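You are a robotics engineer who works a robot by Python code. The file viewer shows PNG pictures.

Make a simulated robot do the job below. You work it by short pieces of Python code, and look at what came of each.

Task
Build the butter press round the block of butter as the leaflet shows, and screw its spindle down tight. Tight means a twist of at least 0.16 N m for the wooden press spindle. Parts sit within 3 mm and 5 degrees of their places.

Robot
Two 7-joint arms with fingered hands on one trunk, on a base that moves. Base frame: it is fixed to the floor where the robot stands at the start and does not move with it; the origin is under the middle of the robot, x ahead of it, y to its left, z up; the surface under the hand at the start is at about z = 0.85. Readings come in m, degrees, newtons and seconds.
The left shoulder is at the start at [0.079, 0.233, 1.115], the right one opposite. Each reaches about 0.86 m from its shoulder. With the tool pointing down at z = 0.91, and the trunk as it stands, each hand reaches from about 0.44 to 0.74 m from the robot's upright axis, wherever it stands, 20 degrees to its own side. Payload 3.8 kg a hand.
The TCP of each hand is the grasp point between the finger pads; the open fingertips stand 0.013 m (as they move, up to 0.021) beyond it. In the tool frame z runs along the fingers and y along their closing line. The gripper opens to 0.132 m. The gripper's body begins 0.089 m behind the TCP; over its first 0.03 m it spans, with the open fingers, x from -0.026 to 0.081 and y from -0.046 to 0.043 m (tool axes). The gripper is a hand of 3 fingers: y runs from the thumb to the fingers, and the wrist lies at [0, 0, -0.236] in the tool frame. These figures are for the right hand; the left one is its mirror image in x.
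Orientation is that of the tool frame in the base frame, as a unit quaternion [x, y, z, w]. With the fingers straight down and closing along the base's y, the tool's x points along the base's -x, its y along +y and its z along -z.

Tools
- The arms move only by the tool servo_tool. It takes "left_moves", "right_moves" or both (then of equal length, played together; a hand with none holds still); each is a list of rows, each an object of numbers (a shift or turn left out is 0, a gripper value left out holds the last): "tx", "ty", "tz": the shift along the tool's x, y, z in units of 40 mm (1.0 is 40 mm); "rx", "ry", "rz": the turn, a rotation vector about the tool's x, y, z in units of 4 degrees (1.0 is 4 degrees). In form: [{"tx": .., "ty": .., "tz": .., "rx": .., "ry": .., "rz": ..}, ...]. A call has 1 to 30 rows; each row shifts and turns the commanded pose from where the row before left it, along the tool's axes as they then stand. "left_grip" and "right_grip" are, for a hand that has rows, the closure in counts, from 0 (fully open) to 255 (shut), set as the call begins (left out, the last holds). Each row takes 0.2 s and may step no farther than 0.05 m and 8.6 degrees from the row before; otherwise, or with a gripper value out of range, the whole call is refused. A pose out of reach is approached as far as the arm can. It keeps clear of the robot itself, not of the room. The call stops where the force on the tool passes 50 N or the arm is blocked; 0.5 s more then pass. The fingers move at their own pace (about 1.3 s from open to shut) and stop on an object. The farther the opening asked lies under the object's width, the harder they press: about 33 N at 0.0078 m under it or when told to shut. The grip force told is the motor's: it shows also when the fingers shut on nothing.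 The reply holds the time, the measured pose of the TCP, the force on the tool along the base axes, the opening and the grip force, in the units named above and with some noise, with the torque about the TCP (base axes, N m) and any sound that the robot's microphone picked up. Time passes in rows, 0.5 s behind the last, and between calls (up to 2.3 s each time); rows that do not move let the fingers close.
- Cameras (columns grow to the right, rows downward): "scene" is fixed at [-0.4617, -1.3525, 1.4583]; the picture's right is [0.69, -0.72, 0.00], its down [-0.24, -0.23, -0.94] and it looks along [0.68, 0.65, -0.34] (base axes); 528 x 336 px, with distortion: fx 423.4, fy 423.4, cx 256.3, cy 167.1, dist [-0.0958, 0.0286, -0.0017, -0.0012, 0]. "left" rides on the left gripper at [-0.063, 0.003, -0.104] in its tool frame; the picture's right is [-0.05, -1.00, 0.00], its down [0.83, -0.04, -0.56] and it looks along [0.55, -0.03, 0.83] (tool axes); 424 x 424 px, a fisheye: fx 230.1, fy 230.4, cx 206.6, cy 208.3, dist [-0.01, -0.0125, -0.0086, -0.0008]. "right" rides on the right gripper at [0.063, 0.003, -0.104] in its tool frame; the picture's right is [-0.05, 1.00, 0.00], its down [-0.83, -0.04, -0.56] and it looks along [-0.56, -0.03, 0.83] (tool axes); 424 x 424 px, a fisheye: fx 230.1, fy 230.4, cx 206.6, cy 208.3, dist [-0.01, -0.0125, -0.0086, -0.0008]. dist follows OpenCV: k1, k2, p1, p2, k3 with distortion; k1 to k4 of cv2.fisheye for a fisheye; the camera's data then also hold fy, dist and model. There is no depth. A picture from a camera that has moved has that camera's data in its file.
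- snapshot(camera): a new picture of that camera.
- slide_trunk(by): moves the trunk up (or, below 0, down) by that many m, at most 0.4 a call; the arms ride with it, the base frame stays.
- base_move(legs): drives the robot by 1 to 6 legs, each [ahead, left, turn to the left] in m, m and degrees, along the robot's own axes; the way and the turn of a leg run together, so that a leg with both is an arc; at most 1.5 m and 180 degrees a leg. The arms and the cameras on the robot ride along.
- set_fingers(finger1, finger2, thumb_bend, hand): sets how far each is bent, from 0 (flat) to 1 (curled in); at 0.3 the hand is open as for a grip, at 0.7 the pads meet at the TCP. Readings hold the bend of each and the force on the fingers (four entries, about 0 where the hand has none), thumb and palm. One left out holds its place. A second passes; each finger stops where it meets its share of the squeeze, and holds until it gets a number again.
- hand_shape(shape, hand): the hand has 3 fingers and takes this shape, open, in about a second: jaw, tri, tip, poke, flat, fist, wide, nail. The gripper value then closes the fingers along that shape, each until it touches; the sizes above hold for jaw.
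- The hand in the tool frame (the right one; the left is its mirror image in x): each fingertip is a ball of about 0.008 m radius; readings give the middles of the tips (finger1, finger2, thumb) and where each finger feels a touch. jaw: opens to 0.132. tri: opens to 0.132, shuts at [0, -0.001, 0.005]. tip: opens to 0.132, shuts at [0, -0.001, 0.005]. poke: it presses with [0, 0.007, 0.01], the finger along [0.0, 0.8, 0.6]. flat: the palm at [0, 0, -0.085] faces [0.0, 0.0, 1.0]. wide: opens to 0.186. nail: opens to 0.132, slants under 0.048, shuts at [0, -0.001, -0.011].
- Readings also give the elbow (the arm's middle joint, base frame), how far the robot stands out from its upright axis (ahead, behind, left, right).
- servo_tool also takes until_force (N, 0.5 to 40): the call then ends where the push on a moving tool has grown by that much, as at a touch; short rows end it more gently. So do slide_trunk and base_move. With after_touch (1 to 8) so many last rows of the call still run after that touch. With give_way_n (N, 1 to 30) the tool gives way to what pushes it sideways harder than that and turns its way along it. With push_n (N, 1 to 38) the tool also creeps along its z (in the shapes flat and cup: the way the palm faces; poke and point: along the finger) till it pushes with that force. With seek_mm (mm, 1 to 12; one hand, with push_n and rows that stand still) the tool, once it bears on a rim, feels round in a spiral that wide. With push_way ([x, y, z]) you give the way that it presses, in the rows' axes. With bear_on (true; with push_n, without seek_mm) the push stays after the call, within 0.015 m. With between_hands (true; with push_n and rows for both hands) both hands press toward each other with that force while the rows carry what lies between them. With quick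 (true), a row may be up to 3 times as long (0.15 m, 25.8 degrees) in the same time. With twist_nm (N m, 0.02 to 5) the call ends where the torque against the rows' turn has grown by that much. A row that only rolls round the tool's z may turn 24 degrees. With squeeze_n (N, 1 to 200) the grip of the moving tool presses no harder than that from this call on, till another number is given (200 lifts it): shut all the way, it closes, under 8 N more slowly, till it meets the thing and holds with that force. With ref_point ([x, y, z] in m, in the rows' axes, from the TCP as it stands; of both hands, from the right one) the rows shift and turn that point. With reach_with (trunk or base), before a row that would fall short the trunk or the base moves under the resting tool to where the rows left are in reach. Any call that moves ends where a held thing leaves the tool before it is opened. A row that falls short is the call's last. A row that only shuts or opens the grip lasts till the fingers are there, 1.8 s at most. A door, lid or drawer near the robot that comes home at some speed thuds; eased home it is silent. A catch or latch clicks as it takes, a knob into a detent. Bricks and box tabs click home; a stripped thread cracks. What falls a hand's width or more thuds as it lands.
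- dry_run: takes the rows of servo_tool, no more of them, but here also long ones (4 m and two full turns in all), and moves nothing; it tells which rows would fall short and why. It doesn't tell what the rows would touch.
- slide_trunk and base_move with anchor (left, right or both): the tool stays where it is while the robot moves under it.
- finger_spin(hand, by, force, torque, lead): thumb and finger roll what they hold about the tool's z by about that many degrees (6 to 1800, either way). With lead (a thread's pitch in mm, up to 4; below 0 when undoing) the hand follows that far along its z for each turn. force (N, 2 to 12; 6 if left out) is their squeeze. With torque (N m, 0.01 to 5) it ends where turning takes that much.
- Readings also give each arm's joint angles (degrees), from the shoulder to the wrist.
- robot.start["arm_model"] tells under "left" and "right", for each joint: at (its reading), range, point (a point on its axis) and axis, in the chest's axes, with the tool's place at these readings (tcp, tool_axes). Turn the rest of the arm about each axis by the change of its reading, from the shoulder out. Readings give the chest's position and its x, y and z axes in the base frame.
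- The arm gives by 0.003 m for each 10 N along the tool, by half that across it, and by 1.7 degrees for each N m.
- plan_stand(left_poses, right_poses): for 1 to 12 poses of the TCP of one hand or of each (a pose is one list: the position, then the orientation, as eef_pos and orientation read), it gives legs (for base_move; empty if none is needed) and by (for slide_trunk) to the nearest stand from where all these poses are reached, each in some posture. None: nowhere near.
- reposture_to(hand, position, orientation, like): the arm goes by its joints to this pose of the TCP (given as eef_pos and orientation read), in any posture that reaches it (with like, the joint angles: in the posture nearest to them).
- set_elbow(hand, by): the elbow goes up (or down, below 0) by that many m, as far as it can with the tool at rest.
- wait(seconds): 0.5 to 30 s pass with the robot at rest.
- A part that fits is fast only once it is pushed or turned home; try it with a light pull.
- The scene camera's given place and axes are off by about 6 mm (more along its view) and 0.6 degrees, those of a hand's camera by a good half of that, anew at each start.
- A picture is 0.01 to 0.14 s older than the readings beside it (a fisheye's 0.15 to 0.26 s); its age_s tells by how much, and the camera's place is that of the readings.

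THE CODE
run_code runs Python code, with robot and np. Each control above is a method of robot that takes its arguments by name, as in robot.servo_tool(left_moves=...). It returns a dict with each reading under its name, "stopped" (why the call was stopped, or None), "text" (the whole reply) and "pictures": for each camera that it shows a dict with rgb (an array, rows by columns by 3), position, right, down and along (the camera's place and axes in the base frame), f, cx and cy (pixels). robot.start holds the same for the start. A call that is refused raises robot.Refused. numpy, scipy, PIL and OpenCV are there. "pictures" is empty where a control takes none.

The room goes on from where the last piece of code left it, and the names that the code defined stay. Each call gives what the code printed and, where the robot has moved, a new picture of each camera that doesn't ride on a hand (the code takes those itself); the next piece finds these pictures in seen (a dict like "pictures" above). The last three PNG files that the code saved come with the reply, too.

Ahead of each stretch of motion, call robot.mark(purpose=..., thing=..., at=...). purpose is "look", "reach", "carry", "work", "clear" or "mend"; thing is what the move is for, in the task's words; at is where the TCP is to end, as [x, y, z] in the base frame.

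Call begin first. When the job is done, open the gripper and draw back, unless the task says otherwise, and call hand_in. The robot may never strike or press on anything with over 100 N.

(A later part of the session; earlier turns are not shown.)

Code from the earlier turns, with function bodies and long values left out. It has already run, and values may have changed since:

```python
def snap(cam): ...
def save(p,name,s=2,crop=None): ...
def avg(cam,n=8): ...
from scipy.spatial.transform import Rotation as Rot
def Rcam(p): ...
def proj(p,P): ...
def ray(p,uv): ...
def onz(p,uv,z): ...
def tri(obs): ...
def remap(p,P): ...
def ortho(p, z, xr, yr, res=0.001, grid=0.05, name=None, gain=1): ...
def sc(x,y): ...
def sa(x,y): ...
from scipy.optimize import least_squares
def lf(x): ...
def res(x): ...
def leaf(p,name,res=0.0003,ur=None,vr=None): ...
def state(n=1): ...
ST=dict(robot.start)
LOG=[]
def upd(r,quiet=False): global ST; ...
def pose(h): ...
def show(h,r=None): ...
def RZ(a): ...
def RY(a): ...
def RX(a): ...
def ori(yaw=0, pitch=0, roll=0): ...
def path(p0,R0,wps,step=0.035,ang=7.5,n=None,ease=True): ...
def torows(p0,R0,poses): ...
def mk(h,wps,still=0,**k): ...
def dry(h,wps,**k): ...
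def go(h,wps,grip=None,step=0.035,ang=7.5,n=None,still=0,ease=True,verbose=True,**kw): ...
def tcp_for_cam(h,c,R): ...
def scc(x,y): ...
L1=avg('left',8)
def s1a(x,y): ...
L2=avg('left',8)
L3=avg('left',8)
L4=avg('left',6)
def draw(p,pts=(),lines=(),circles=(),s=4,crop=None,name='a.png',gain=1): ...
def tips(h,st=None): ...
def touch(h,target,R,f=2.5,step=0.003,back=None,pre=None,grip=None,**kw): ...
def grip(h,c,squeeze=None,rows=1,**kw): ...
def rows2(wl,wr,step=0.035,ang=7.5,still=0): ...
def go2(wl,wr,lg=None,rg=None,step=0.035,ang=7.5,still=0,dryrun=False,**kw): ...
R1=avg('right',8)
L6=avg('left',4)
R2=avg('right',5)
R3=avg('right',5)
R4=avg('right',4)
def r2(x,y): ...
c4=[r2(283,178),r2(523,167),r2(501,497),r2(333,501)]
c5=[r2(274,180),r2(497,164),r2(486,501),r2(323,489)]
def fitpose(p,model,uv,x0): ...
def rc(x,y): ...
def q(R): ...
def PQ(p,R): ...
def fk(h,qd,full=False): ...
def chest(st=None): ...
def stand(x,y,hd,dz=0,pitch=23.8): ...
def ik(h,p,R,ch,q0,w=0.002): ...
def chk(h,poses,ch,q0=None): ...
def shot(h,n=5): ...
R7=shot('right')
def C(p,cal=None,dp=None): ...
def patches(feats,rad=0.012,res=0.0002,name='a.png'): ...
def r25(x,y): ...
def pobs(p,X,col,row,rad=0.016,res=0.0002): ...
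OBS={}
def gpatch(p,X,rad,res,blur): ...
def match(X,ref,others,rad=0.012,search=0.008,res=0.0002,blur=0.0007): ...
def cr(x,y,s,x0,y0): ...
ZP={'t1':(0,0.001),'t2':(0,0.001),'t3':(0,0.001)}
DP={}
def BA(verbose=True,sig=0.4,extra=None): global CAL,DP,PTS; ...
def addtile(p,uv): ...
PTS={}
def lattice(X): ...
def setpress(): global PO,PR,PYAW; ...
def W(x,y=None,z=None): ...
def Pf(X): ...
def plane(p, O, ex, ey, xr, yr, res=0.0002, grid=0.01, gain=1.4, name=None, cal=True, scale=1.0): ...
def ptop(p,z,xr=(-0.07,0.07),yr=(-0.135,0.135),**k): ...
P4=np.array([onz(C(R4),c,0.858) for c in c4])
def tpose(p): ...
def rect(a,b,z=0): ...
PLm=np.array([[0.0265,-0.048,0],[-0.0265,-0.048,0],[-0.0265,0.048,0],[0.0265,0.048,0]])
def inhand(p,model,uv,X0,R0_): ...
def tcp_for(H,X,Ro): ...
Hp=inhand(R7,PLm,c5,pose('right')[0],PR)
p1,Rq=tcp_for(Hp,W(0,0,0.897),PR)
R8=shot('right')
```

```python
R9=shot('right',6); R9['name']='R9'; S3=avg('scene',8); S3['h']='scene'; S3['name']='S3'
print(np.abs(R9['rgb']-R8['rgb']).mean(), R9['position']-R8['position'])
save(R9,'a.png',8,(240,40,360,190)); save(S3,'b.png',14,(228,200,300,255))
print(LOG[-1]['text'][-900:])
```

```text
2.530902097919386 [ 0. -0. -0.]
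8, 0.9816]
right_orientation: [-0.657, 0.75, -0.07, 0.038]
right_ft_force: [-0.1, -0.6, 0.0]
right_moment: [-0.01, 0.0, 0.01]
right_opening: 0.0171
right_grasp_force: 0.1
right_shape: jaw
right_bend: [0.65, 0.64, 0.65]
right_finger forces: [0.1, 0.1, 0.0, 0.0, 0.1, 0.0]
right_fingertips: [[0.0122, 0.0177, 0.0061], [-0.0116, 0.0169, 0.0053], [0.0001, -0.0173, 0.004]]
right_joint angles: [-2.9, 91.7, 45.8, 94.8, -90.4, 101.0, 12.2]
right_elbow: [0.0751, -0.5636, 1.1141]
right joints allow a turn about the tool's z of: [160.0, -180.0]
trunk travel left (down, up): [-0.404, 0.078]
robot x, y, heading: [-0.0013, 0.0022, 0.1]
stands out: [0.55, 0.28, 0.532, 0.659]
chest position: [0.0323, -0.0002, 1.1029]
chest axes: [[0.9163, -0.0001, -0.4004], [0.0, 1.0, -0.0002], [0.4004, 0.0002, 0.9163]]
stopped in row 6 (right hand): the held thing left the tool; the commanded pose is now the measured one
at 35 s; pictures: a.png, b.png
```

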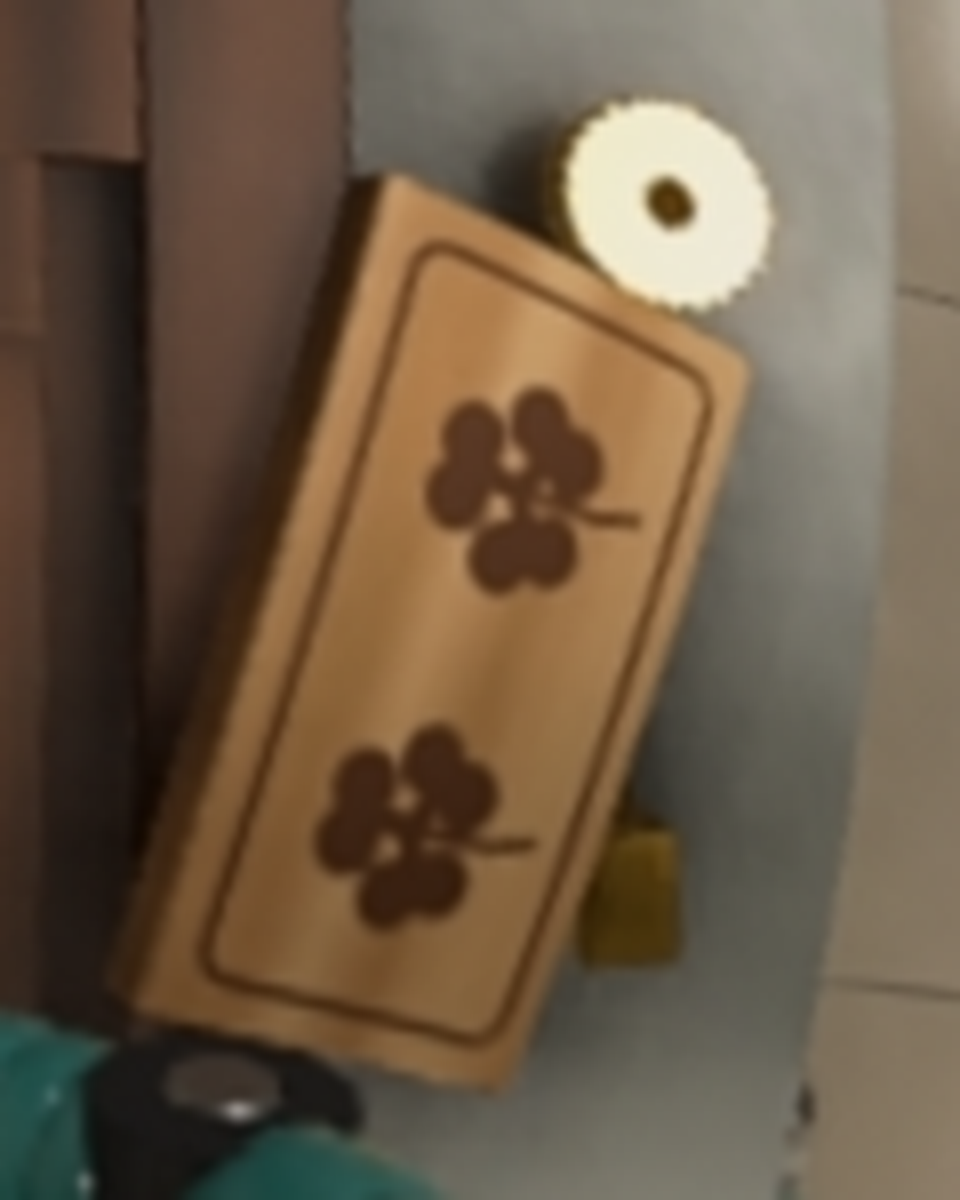

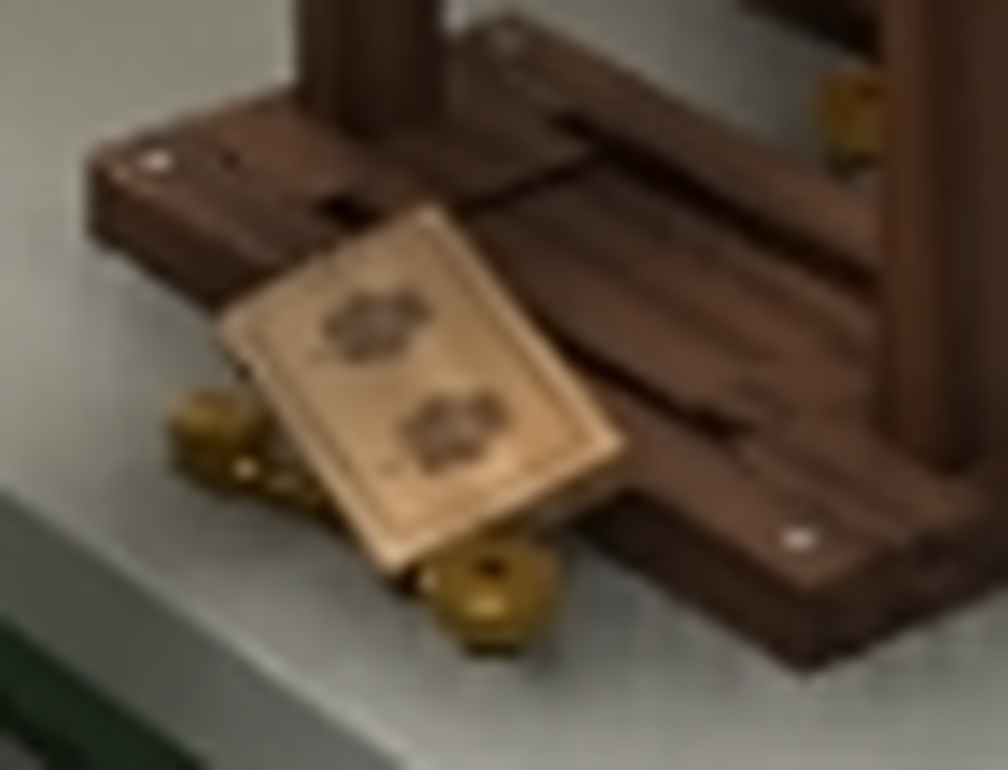

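```python
r=upd(robot.wait(seconds=0.5)); show('right',r)
R10=shot('right',8); R10['name']='R10'; S4=avg('scene',8); S4['h']='scene'; S4['name']='S4'
save(R10,'a.png',8,(240,40,360,190))
print(np.abs(S4['rgb']-S3['rgb'])[200:255,228:300].max())
ptop(R10,0.868,name='b.png',xr=(-0.13,0.07))
```

```text
right t 35.7 stop None p [ 0.3956 -0.5802  0.9814] q [-0.6568  0.7498 -0.07    0.038 ] F [-0.2, -0.4, 0.3] M [-0.03, 0.0, -0.02] open 0.0 gf 14.7 J [-2.8, 91.7, 45.8, 94.8, -90.4, 101.0, 12.2]
3.875
at 36 s; pictures: scene, a.png, b.png
```

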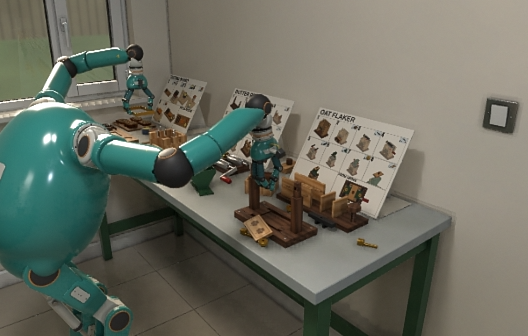

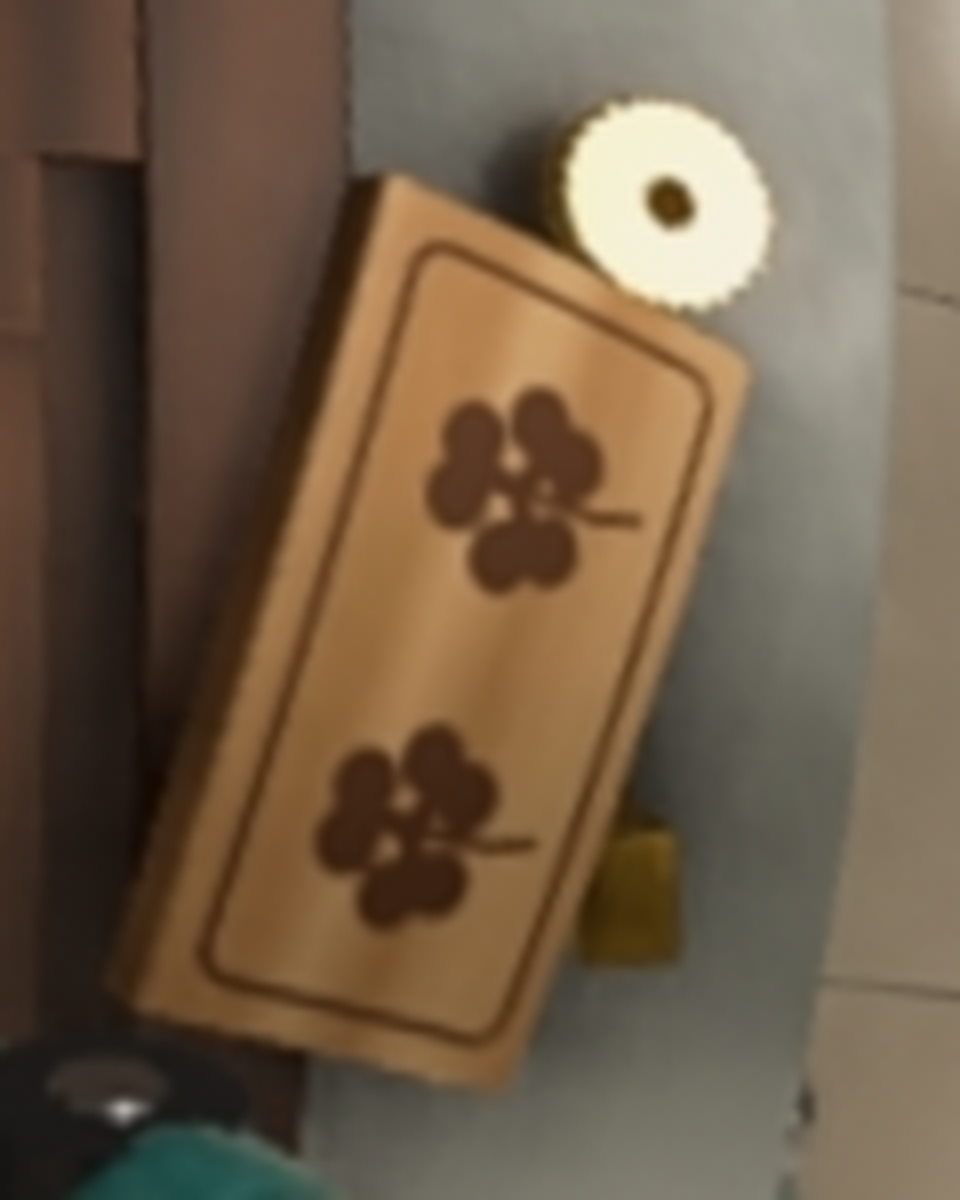

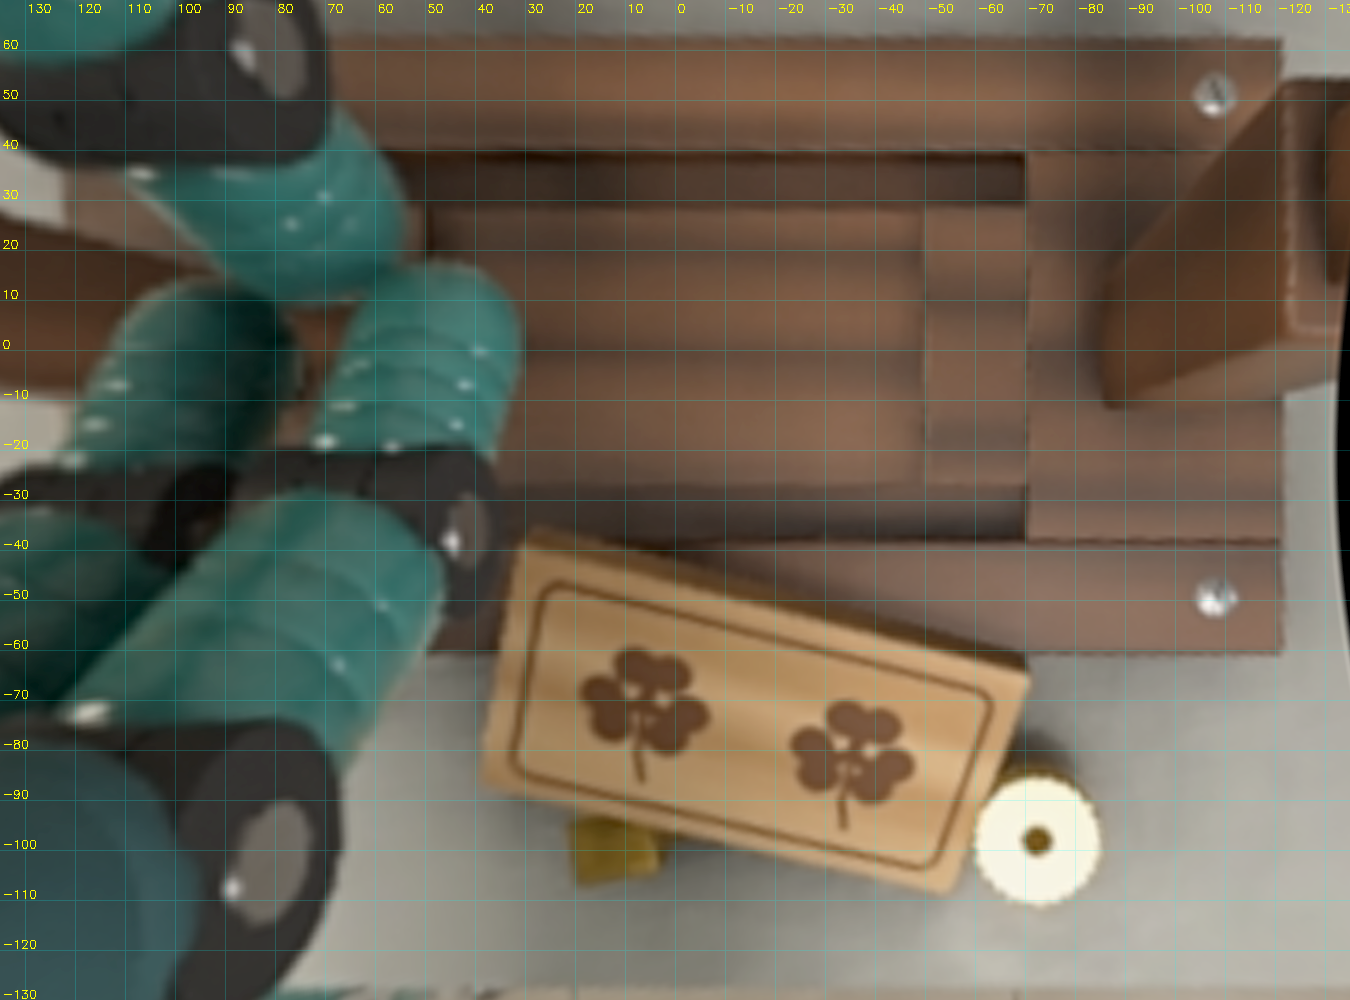

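```python
def tobs(p,z,col,row,x1=0.07,y1=0.135,res=0.0002): return (p,proj(C(p),W(x1-row*res,y1-col*res,z)))
OBS['FR'].append(tobs(R10,0.868,1216,599)); OBS['BR'].append(tobs(R10,0.868,1215,96))
OBS['FL'].append((S4,cr(157,160,14,228,200))); OBS['FR'].append((S4,cr(798,538,14,228,200))); OBS['BL'].append((S4,cr(505,40,14,228,200))); OBS['BR'].append((S4,np.array(sc(688,621))))
OBS['nut'].append((S4,np.array(sc(305,722))))
OBS['cl1'].append((S4,np.array(scc(917,692)))); OBS['cl2'].append((S4,np.array(scc(830,708))))
OBS['lBL'].append((S4,np.array(scc(768,297)))) if False else None
OBS['nut2']=[(R7,rc(291,406)),(R10,rc(315,434))]
OBS['bar']=[(R7,rc(233,188)),(R10,rc(248,150))]
OBS['T-1_0'].append((R10,rc(974,220)));OBS['T-1_1'].append((R10,rc(948,418)))
BA(extra=lattice); setpress()
cR10=[cr(398,172,8,240,40),cr(755,362,8,240,40),cr(507,1090,8,240,40),cr(135,1010,8,240,40)]
cS4=[cr(627,440,14,228,200),cr(392,574,14,228,200),cr(215,318,14,228,200),cr(432,200,14,228,200)]
PC=[]
for a,b in zip(cR10,cS4):
    X,e=tri([(C(R10),a),(C(S4),b)]); PC.append(X); print(Pf(X),e)
PC=np.array(PC); print([np.linalg.norm(PC[i]-PC[(i+1)%4]) for i in range(4)])
def fitmulti(model,views,X0,R0_):
    f=lambda x:np.concatenate([(proj(C(p),Rot.from_rotvec(x[3:]).apply(model)+x[:3])-np.array(uv)).ravel()*w for p,uv,w in views])
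    o=least_squares(f,np.r_[X0,R0_.as_rotvec()]); return o.x[:3],Rot.from_rotvec(o.x[3:]),o.fun
Xp,Rpl,f=fitmulti(PLm,[(R10,cR10,1),(S4,cS4,1)],PC.mean(0),PR); print(Pf(Xp),(PR.inv()*Rpl).as_euler('xyz',degrees=True),np.round(f,2)); print(Pf(Rpl.apply(PLm)+Xp)); print(Pf(Rpl.apply(PLm-[0,0,0.008])+Xp))
```

```text
left [ 0.49  1.17 -2.39] [ 0.01 -0.35  0.09] sd [1.9  1.23 1.38] [0.14 0.19 0.2 ]
right [ 0.71 -5.21  5.66] [-0.21  0.07  0.04] sd [0.61 0.66 0.95] [0.1  0.11 0.13]
scene [0.37 0.98 2.07] [-0.53 -0.02  0.02] sd [4.72 5.08 4.93] [0.22 0.2  0.32]
{'R6': {'FL': [-0.4, 0.9]}}
cost 35.00914212040376
[ 0.4014 -0.5904  0.    ] -8.053790634800492
[-0.0638 -0.0705  0.8794] [0.6155345924675866, 0.17981776739864977]
[-0.1123 -0.0557  0.8592] [0.7532647484196215, 0.25249266880912]
[-0.0866  0.038   0.8696] [0.12105894230570521, 0.04029201871884242]
[-0.0382  0.0238  0.8881] [0.6551928395700881, 0.1917781042976523]
[np.float64(0.05458128604245387), np.float64(0.09771755593035461), np.float64(0.0536652447387304), np.float64(0.09814791168160734)]
[-0.075  -0.0163  0.8754] [  5.9687 -19.8121 -17.4915] [-0.24  0.37 -0.37  0.25 -0.14 -0.2   0.83 -0.65 -0.37 -0.21 -0.19 -1.08
  0.25 -0.44  0.43 -0.04]
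[[-0.0639 -0.0698  0.8797]
 [-0.1115 -0.0548  0.8618]
 [-0.086   0.0373  0.8711]
 [-0.0385  0.0223  0.8891]]
[[-0.0611 -0.0698  0.8722]
 [-0.1087 -0.0548  0.8543]
 [-0.0832  0.0372  0.8637]
 [-0.0357  0.0223  0.8816]]
at 36 s; pictures: none, as the robot has not moved
```

```python
PLm=np.array([[0.027,-0.049,0],[-0.027,-0.049,0],[-0.027,0.049,0],[0.027,0.049,0]])
Xp,Rpl,f=fitmulti(PLm,[(R10,cR10,1),(S4,cS4,1)],PC.mean(0),PR); print(Pf(Xp),(PR.inv()*Rpl).as_euler('xyz',degrees=True),np.round(f,2))
Rg=Rpl*RY(-1.0)*ori(270); pg=Xp+Rpl.apply([0,-0.009,0.0017])
for o_ in (0.0335,0.041):
    print(Pf(pg+Rg.apply(np.array([[0.012,o_,0.0053],[-0.012,o_,0.0053],[0,-o_-0.001,0.004]]))))
pa=pg-Rg.apply([0,0,0.03])
wps=[(W(-0.06,0,0.985),ori(135)),(W(-0.095,-0.015,0.955),Rpl*RY(10)*ori(215)),(pa,Rg)]
dry('right',wps+[(pg,Rg)],ang=8.3)
p1,Rq=W(0,-0.009,0.88),PR*ori(270)
rows=mk('right',wps+[(pg,Rg)],n=23)+torows(pg,Rg,path(pg,Rg,[(W(-0.05,-0.015,0.91),Rq),(p1,Rq)],n=7))
print(robot.dry_run(right_moves=rows)['text'])
```

```text
[-0.0754 -0.0159  0.8738] [  5.4688 -20.2879 -17.3621] [-0.16 -0.25  0.01 -0.18 -0.37  0.23  0.34  0.1  -0.29  0.19 -0.37 -0.36
 -0.16  0.12  0.23  0.24]
[[-0.0434 -0.0224  0.8829]
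 [-0.0498 -0.0455  0.8808]
 [-0.1075 -0.0149  0.8584]]
[[-0.0368 -0.0245  0.8856]
 [-0.0431 -0.0476  0.8835]
 [-0.1142 -0.0128  0.8556]]
22 every row is in reach
right fingertips at the last pose, as now bent (base frame): [[0.329, -0.593, 0.873], [0.32, -0.615, 0.872], [0.317, -0.601, 0.871]]
right hand would fall short: row 29 (row 29: joint 7 at its end (1 is at the shoulder); short by 0.014 m and 0.0 degrees; another posture of the arm reaches the last pose; with reach_with the robot looks for a place from which the rows are in reach)
right fingertips at the last pose, as now bent (base frame): [[0.404, -0.587, 0.876], [0.402, -0.611, 0.877], [0.395, -0.598, 0.878]]
at 36 s; pictures: scene
```

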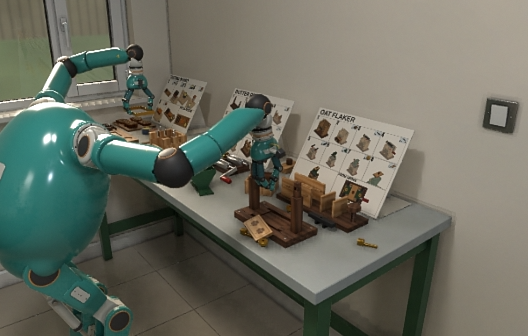

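```python
robot.mark(purpose='mend',thing='print plate that slipped',at=[float(v) for v in pg])
r=go('right',wps,grip=130,ang=8.3,still=4)
R11=shot('right',6); R11['name']='R11'; print(r['right_fingertips'],r['right_elbow'])
def box(X,R,dims,top=True):
    a,b,c=dims; T=R.apply(rect(a,b))+X; B=R.apply(rect(a,b,-c))+X
    return [np.vstack([T,T[:1]]),np.vstack([B,B[:1]])]+[np.array([T[i],B[i]]) for i in range(4)]
draw(C(R11),lines=box(Xp,Rpl,(0.054,0.098,0.008))[:1],s=3,name='a.png')
```

```text
right t 41.1 stop None p [ 0.3089 -0.6     0.9048] q [0.8248 0.5319 0.139  0.132 ] F [0.3, -0.8, 0.2] M [0.0, 0.0, 0.03] open 0.0645 gf 0.0 J [-27.5, 66.1, 61.4, 114.3, -98.8, 83.0, -158.2]
[[0.0118, 0.0407, 0.0047], [-0.0116, 0.04, 0.0047], [-0.0001, -0.0408, 0.0036]] [-0.0655, -0.5418, 1.0512]
at 41 s; pictures: scene, a.png
```

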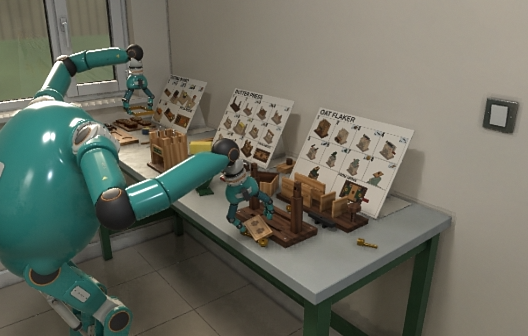

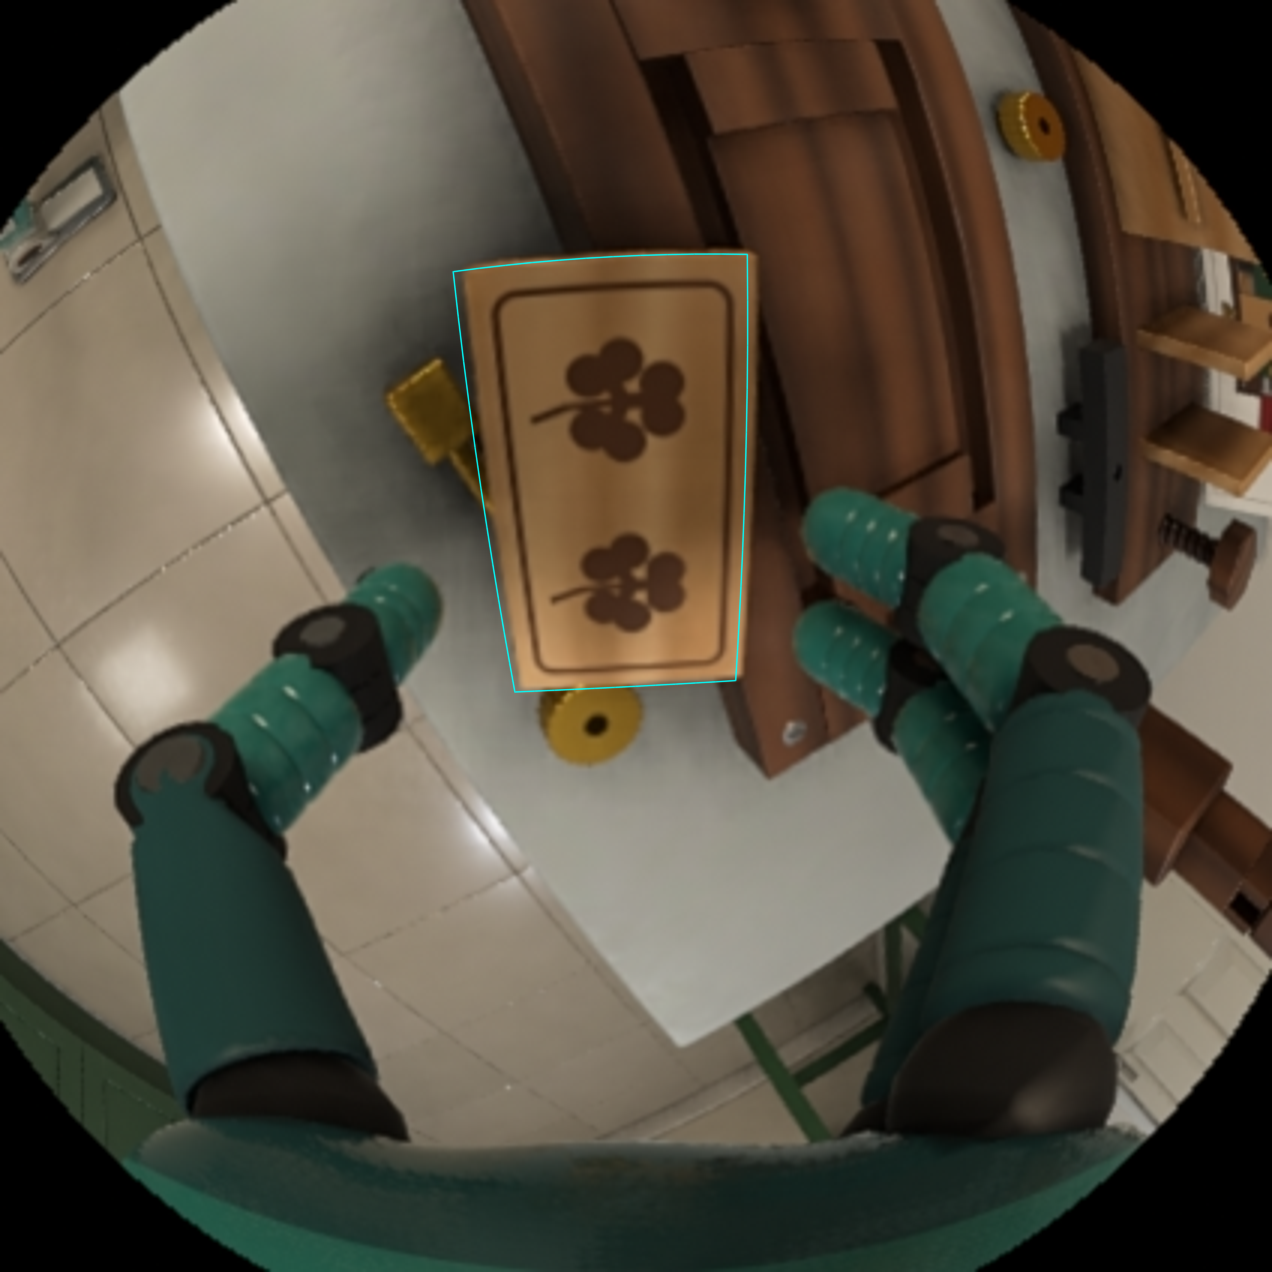

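```python
def r3(x,y): return cr(x,y,3,0,0)
cR11=[r3(742,676),r3(519,688),r3(462,265),r3(756,250)]
for i in range(4): OBS['lp%d'%i]=[(R10,cR10[i]),(S4,cS4[i]),(R11,cR11[i])]
OBS['nutb']=[(R10,cr(671,202,8,240,40)),(R11,r3(596,725)),(S4,cr(491,568,14,228,200))]
OBS['nut2'].append((R11,r3(1044,125))); OBS['bar'].append((R11,r3(1118,471))); OBS['FR'].append((R11,r3(795,733)))
for i in range(4): OBS['tp%d'%i]=[(R4,c4[i])]; PTS['tp%d'%i]=P4[i]; ZP['tp%d'%i]=(0.858,0.0007)
def extra(X):
    out=[lattice(X)]
    A=np.array([X['lp%d'%i] for i in range(4)]); B=np.array([X['tp%d'%i] for i in range(4)])
    d=lambda P,i,j:np.linalg.norm(P[i]-P[j])
    out.append(np.array([d(A,i,j)-d(B,i,j) for i in range(4) for j in range(i)])/0.0003)
    out.append(np.array([B[i,2]-X['cl1'][2] for i in range(4)])/0.0001)
    return np.concatenate(out)
BA(extra=extra); setpress()
A=np.array([PTS['lp%d'%i] for i in range(4)]); print(Pf(A),[np.linalg.norm(A[i]-A[(i+1)%4]) for i in range(4)], PTS['cl1'],PTS['FL'])
Xp,Rpl,f=fitmulti(PLm,[(R10,cR10,1),(S4,cS4,1),(R11,cR11,1)],PC.mean(0),PR); print(Pf(Xp),(PR.inv()*Rpl).as_euler('xyz',degrees=True),np.round(f,2))
print({n:(np.round(d[:3]*1e3,1).tolist(),np.round(np.degrees(d[3:]),2).tolist()) for n,d in DP.items() if n in('R10','R11','R7','R0','R4')})
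draw(C(R11),lines=box(Xp,Rpl,(0.054,0.098,0.008))[:1],circles=[(t,0.008) for t in tips('right',R11['st'])],s=5,crop=(90,60,340,270),name='a.png')
```

```text
left [-0.33  1.62 -2.56] [-0.07 -0.31  0.03] sd [1.85 1.24 1.33] [0.14 0.18 0.19]
right [-0.11 -3.74  4.83] [-0.08  0.18 -0.02] sd [0.38 0.47 0.66] [0.09 0.08 0.11]
scene [ 0.4  -2.53  3.08] [-0.63 -0.04 -0.12] sd [4.41 4.86 4.85] [0.22 0.19 0.31]
{'R4': {'FL': [-0.1, -1.0]}, 'R6': {'FL': [-0.2, 0.8]}}
cost 47.54454811146974
[ 0.4018 -0.59    0.    ] -7.94414364684026
[[-0.0643 -0.0701  0.8805]
 [-0.1125 -0.0551  0.8616]
 [-0.0864  0.0385  0.8706]
 [-0.038   0.0234  0.889 ]] [np.float64(0.05394620342048754), np.float64(0.09758351587321448), np.float64(0.05390990566468303), np.float64(0.09748395151707644)] [ 0.44   -0.3491  0.8578] [ 0.3672 -0.4761  0.8708]
[-0.0752 -0.0159  0.8754] [  5.6318 -20.2713 -17.5224] [-0.32 -0.26 -0.22 -0.06 -0.57  0.41  0.11  0.12 -0.17  0.22 -0.28 -0.37
 -0.04 -0.05  0.38  0.11 -0.32  0.34  0.2   0.08 -0.28  0.05 -0.06 -0.01]
{'R0': ([0.1, -0.1, -0.1], [0.01, 0.0, -0.03]), 'R4': ([-0.0, -0.3, -0.2], [0.02, -0.01, -0.05]), 'R7': ([-0.1, 0.2, 0.0], [-0.07, -0.01, -0.0]), 'R10': ([-0.0, -0.0, 0.1], [0.02, 0.01, 0.03]), 'R11': ([-0.2, 0.0, 0.2], [0.02, -0.01, -0.02])}
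at 41 s; pictures: a.png
```

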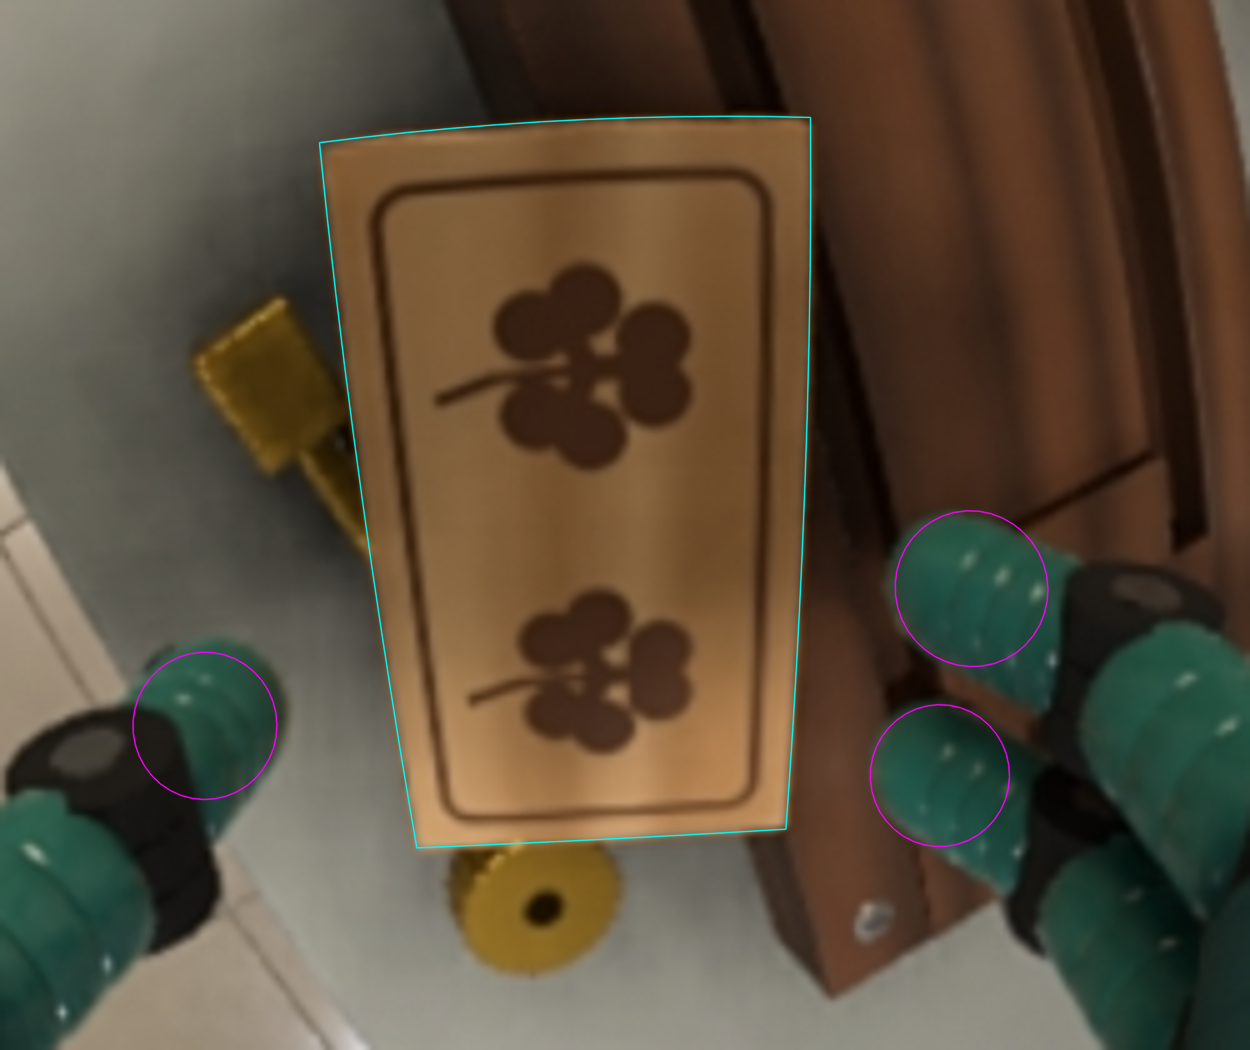

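```python
Rg=Rpl*RY(-1.0)*ori(270); pg=Xp+Rpl.apply([0,-0.009,0.0010])
print(Pf(pg+Rg.apply(np.array(ST['right_fingertips']))))
def err(h,p,R):
    a,A=pose(h); print('  err mm (press axes)',np.round(PR.inv().apply(a-p)*1e3,1),'deg',np.round(np.degrees(PR.inv().apply((A*R.inv()).as_rotvec())),2))
r=go('right',[(pg,Rg)],step=0.005,until_force=3,still=2); err('right',pg,Rg)
R12=shot('right',5); R12['name']='R12'
draw(C(R12),lines=box(Xp,Rpl,(0.054,0.098,0.008))[:1],circles=[(t,0.008) for t in tips('right',R12['st'])],s=5,crop=(90,50,340,270),name='a.png')
print(Rpl.inv().apply(tips('right')-Xp), r['right_finger forces'])
```

```text
[[-0.0369 -0.0248  0.887 ]
 [-0.0438 -0.047   0.8846]
 [-0.1129 -0.0132  0.8574]]
right t 43.3 stop stopped in row 8 (right hand): the force on the tool changed by as much as was asked; the commanded pose now lies on the row's line, as far along as the tool got p [ 0.3189 -0.6026  0.8788] q [0.8259 0.5319 0.137  0.127 ] F [0.7, -0.1, 0.5] M [0.0, 0.04, 0.0] open 0.0642 gf 0.0 J [-25.9, 66.8, 56.0, 112.2, -100.6, 79.7, -158.4]
  err mm (press axes) [-2.4  0.6  3.2] deg [0.07 0.44 0.09]
[[ 0.0396  0.0031  0.0006]
 [ 0.0389 -0.0203  0.0006]
 [-0.0419 -0.0089  0.0009]] [0.1, 0.0, 0.0, 0.1, 0.7, 0.0]
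at 43 s; pictures: scene, a.png
```

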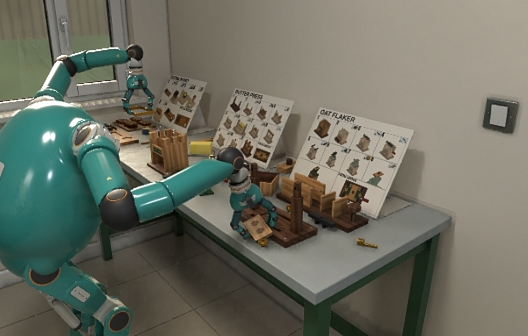

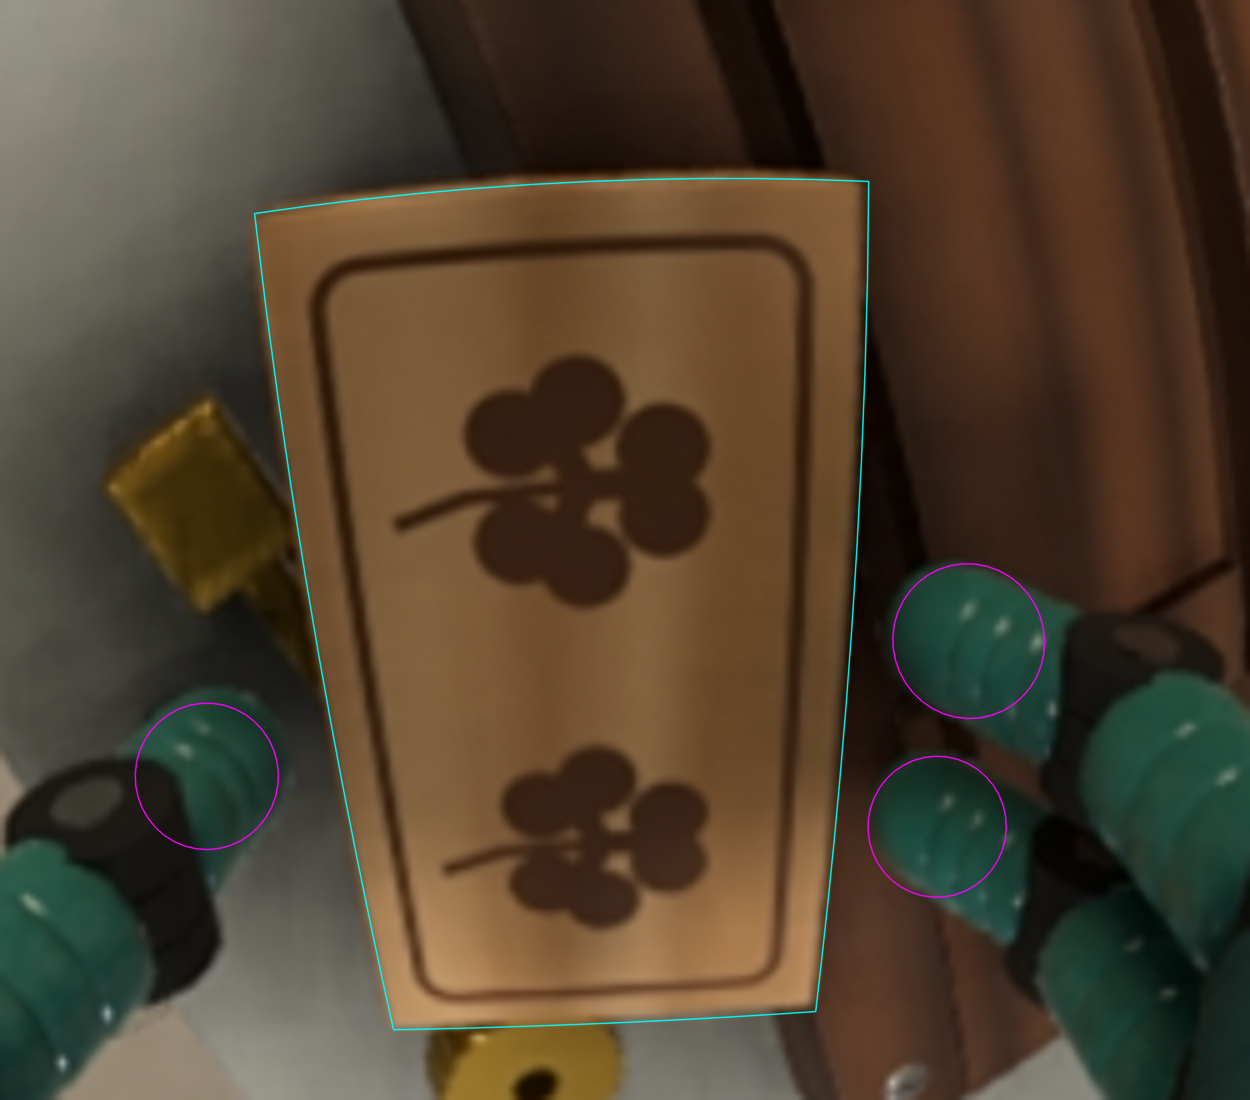

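```python
p,R=pose('right')
pa=p+Rpl.apply([0.0012,0,0]); Rg2=Rpl*RY(0.5)*ori(270)
r=go('right',[(pa,R)],grip=148,still=3); print(Rpl.inv().apply(tips('right')-Xp), r['right_finger forces'],r.get('right_touch'))
p,R=pose('right')
r=go('right',[(p+Rpl.apply([0,0,-0.0038]),Rg2)],step=0.001,ang=0.4,until_force=2.5,still=3,ease=False); print(Rpl.inv().apply(tips('right')-Xp), r['right_finger forces'],r.get('right_touch'))
R13=shot('right',5); R13['name']='R13'
draw(C(R13),lines=box(Xp,Rpl,(0.054,0.098,0.008))[:1],circles=[(t,0.008) for t in tips('right',R13['st'])],s=5,crop=(90,50,340,270),name='a.png')
```

```text
right t 44.3 stop None p [ 0.3199 -0.6032  0.8795] q [0.8257 0.5318 0.1379 0.128 ] F [0.4, 0.1, -0.2] M [-0.03, 0.0, 0.02] open 0.056 gf 0.1 J [-25.9, 66.8, 56.1, 112.3, -100.5, 79.8, -158.4]
[[ 0.0356  0.0033  0.0016]
 [ 0.0352 -0.0202  0.0007]
 [-0.0368 -0.0092  0.0004]] [0.0, 0.0, 0.0, 0.0, 0.1, 0.0] None
right t 45.9 stop stopped in row 5 (right hand): the force on the tool changed by as much as was asked; the commanded pose now lies on the row's line, as far along as the tool got p [ 0.3222 -0.6032  0.8781] q [0.8272 0.5321 0.135  0.12  ] F [1.2, 0.3, 0.6] M [-0.01, 0.02, -0.03] open 0.0555 gf 0.0 J [-25.5, 67.5, 55.3, 111.2, -99.9, 79.9, -158.5]
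[[ 0.037   0.004  -0.0011]
 [ 0.0366 -0.0195 -0.0021]
 [-0.0346 -0.008  -0.001 ]] [0.0, 0.0, 0.0, 0.0, 0.1, 0.0] None
at 46 s; pictures: scene, a.png
```

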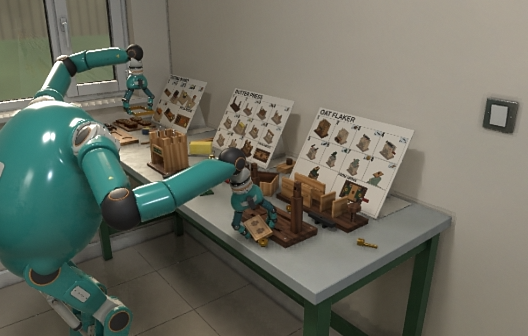

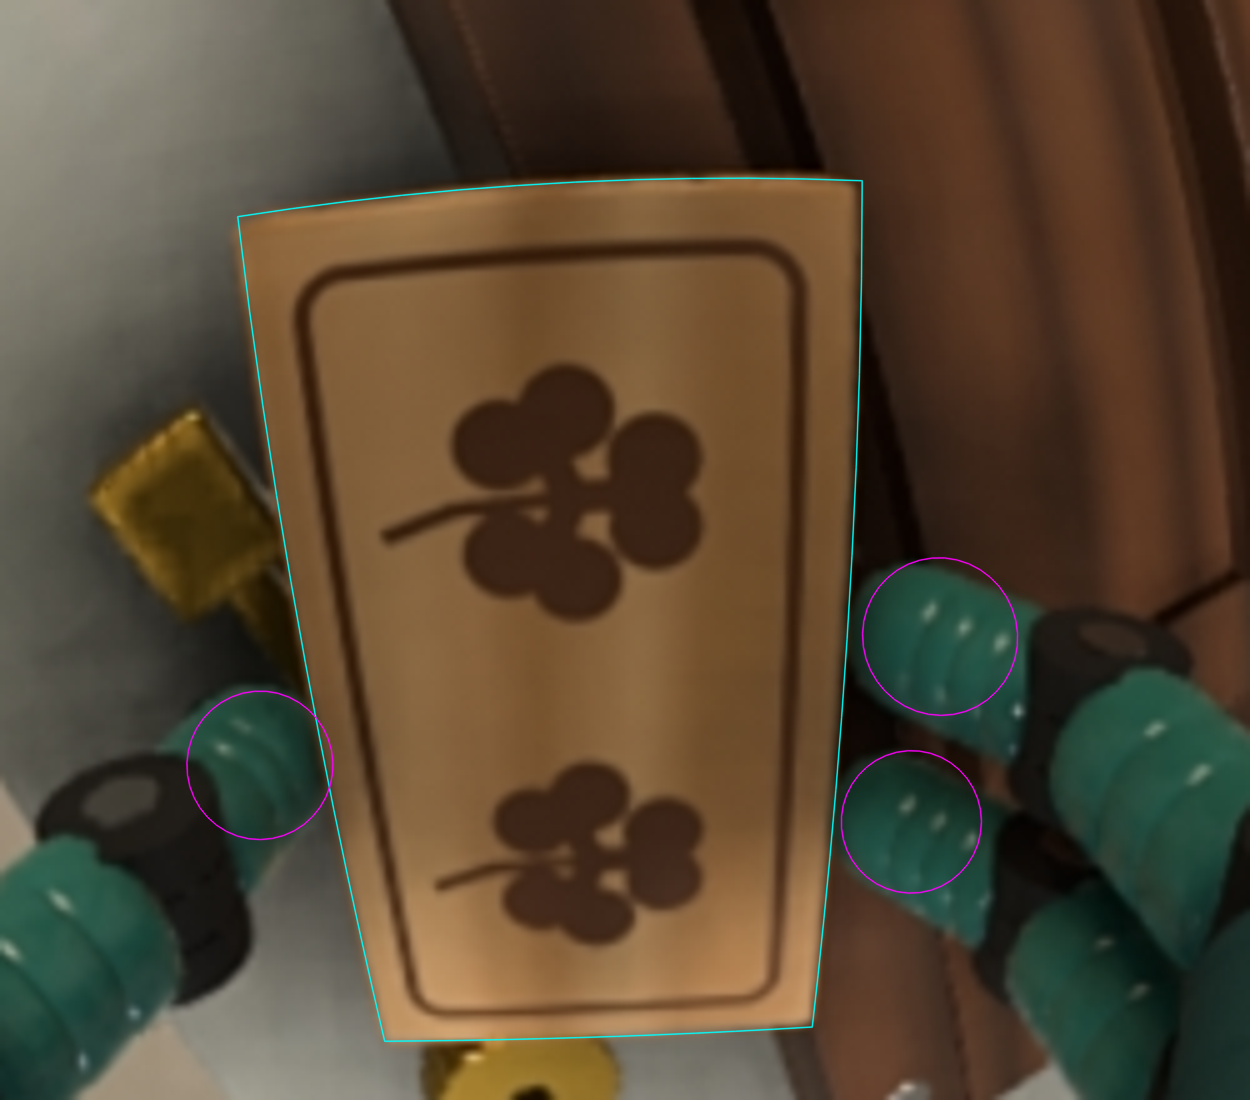

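```python
p,R=pose('right'); th=tips('right')[2]
dR=Rpl*RY(1.3)*Rpl.inv()
r=go('right',[(th+dR.apply(p-th)+Rpl.apply([-0.0004,0,-0.0004]),dR*R)],n=1,still=1); print(Rpl.inv().apply(tips('right')-Xp))
r=grip('right',255,10,rows=3); print(Rpl.inv().apply(tips('right')-Xp),r.get('right_touch'))
p,R=pose('right')
r=go('right',[(p+[0,0,0.02],R)],step=0.008,still=4); print(r['right_fingertips'],r['right_finger forces'],r.get('right_touch'))
R14=shot('right',6); R14['name']='R14'; save(R14,'a.png',5,(90,50,340,270))
```

```text
right t 46.3 stop None p [ 0.3214 -0.6044  0.8757] q [0.8285 0.5333 0.1291 0.1121] F [-1.0, -0.7, 1.3] M [0.0, 0.0, -0.01] open 0.0552 gf 0.0 J [-25.4, 68.4, 54.9, 110.4, -99.3, 80.5, -158.4]
[[ 0.0359  0.0024 -0.0038]
 [ 0.0354 -0.0211 -0.0048]
 [-0.0357 -0.0096 -0.0023]]
right t 47.5 stop None p [ 0.321  -0.6043  0.8757] q [0.8286 0.5327 0.1289 0.1139] F [-1.1, 0.0, 0.1] M [0.0, -0.02, -0.02] open 0.0497 gf 9.9 J [-25.4, 68.3, 54.9, 110.5, -99.4, 80.5, -158.4]
  tips [[0.0115, 0.0326, 0.0056], [-0.0114, 0.0334, 0.0053], [0.0008, -0.0343, 0.0043]] ff [4.5, 4.5, 0.0, 0.0, 9.1, 0.0]
[[ 0.0327  0.0017 -0.0052]
 [ 0.0335 -0.0212 -0.0049]
 [-0.0342 -0.0089 -0.0024]] [[0.0121, 0.0268, 0.0056], [-0.0119, 0.0273, 0.0055], [0.0003, -0.0273, 0.0038]]
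right t 49.2 stop None p [ 0.3196 -0.6053  0.8956] q [0.8288 0.5329 0.129  0.112 ] F [0.9, 0.0, 1.2] M [-0.01, 0.01, -0.03] open 0.0498 gf 9.7 J [-25.9, 69.2, 58.1, 110.3, -97.6, 82.9, -158.4]
[[0.0115, 0.0326, 0.0056], [-0.0114, 0.0334, 0.0053], [0.0008, -0.0343, 0.0043]] [4.9, 4.4, 0.0, 0.0, 9.5, 0.1] [[0.0118, 0.0267, 0.0046], [-0.0123, 0.0274, 0.0051], [-0.0002, -0.0265, 0.004]]
at 49 s; pictures: scene, a.png
```

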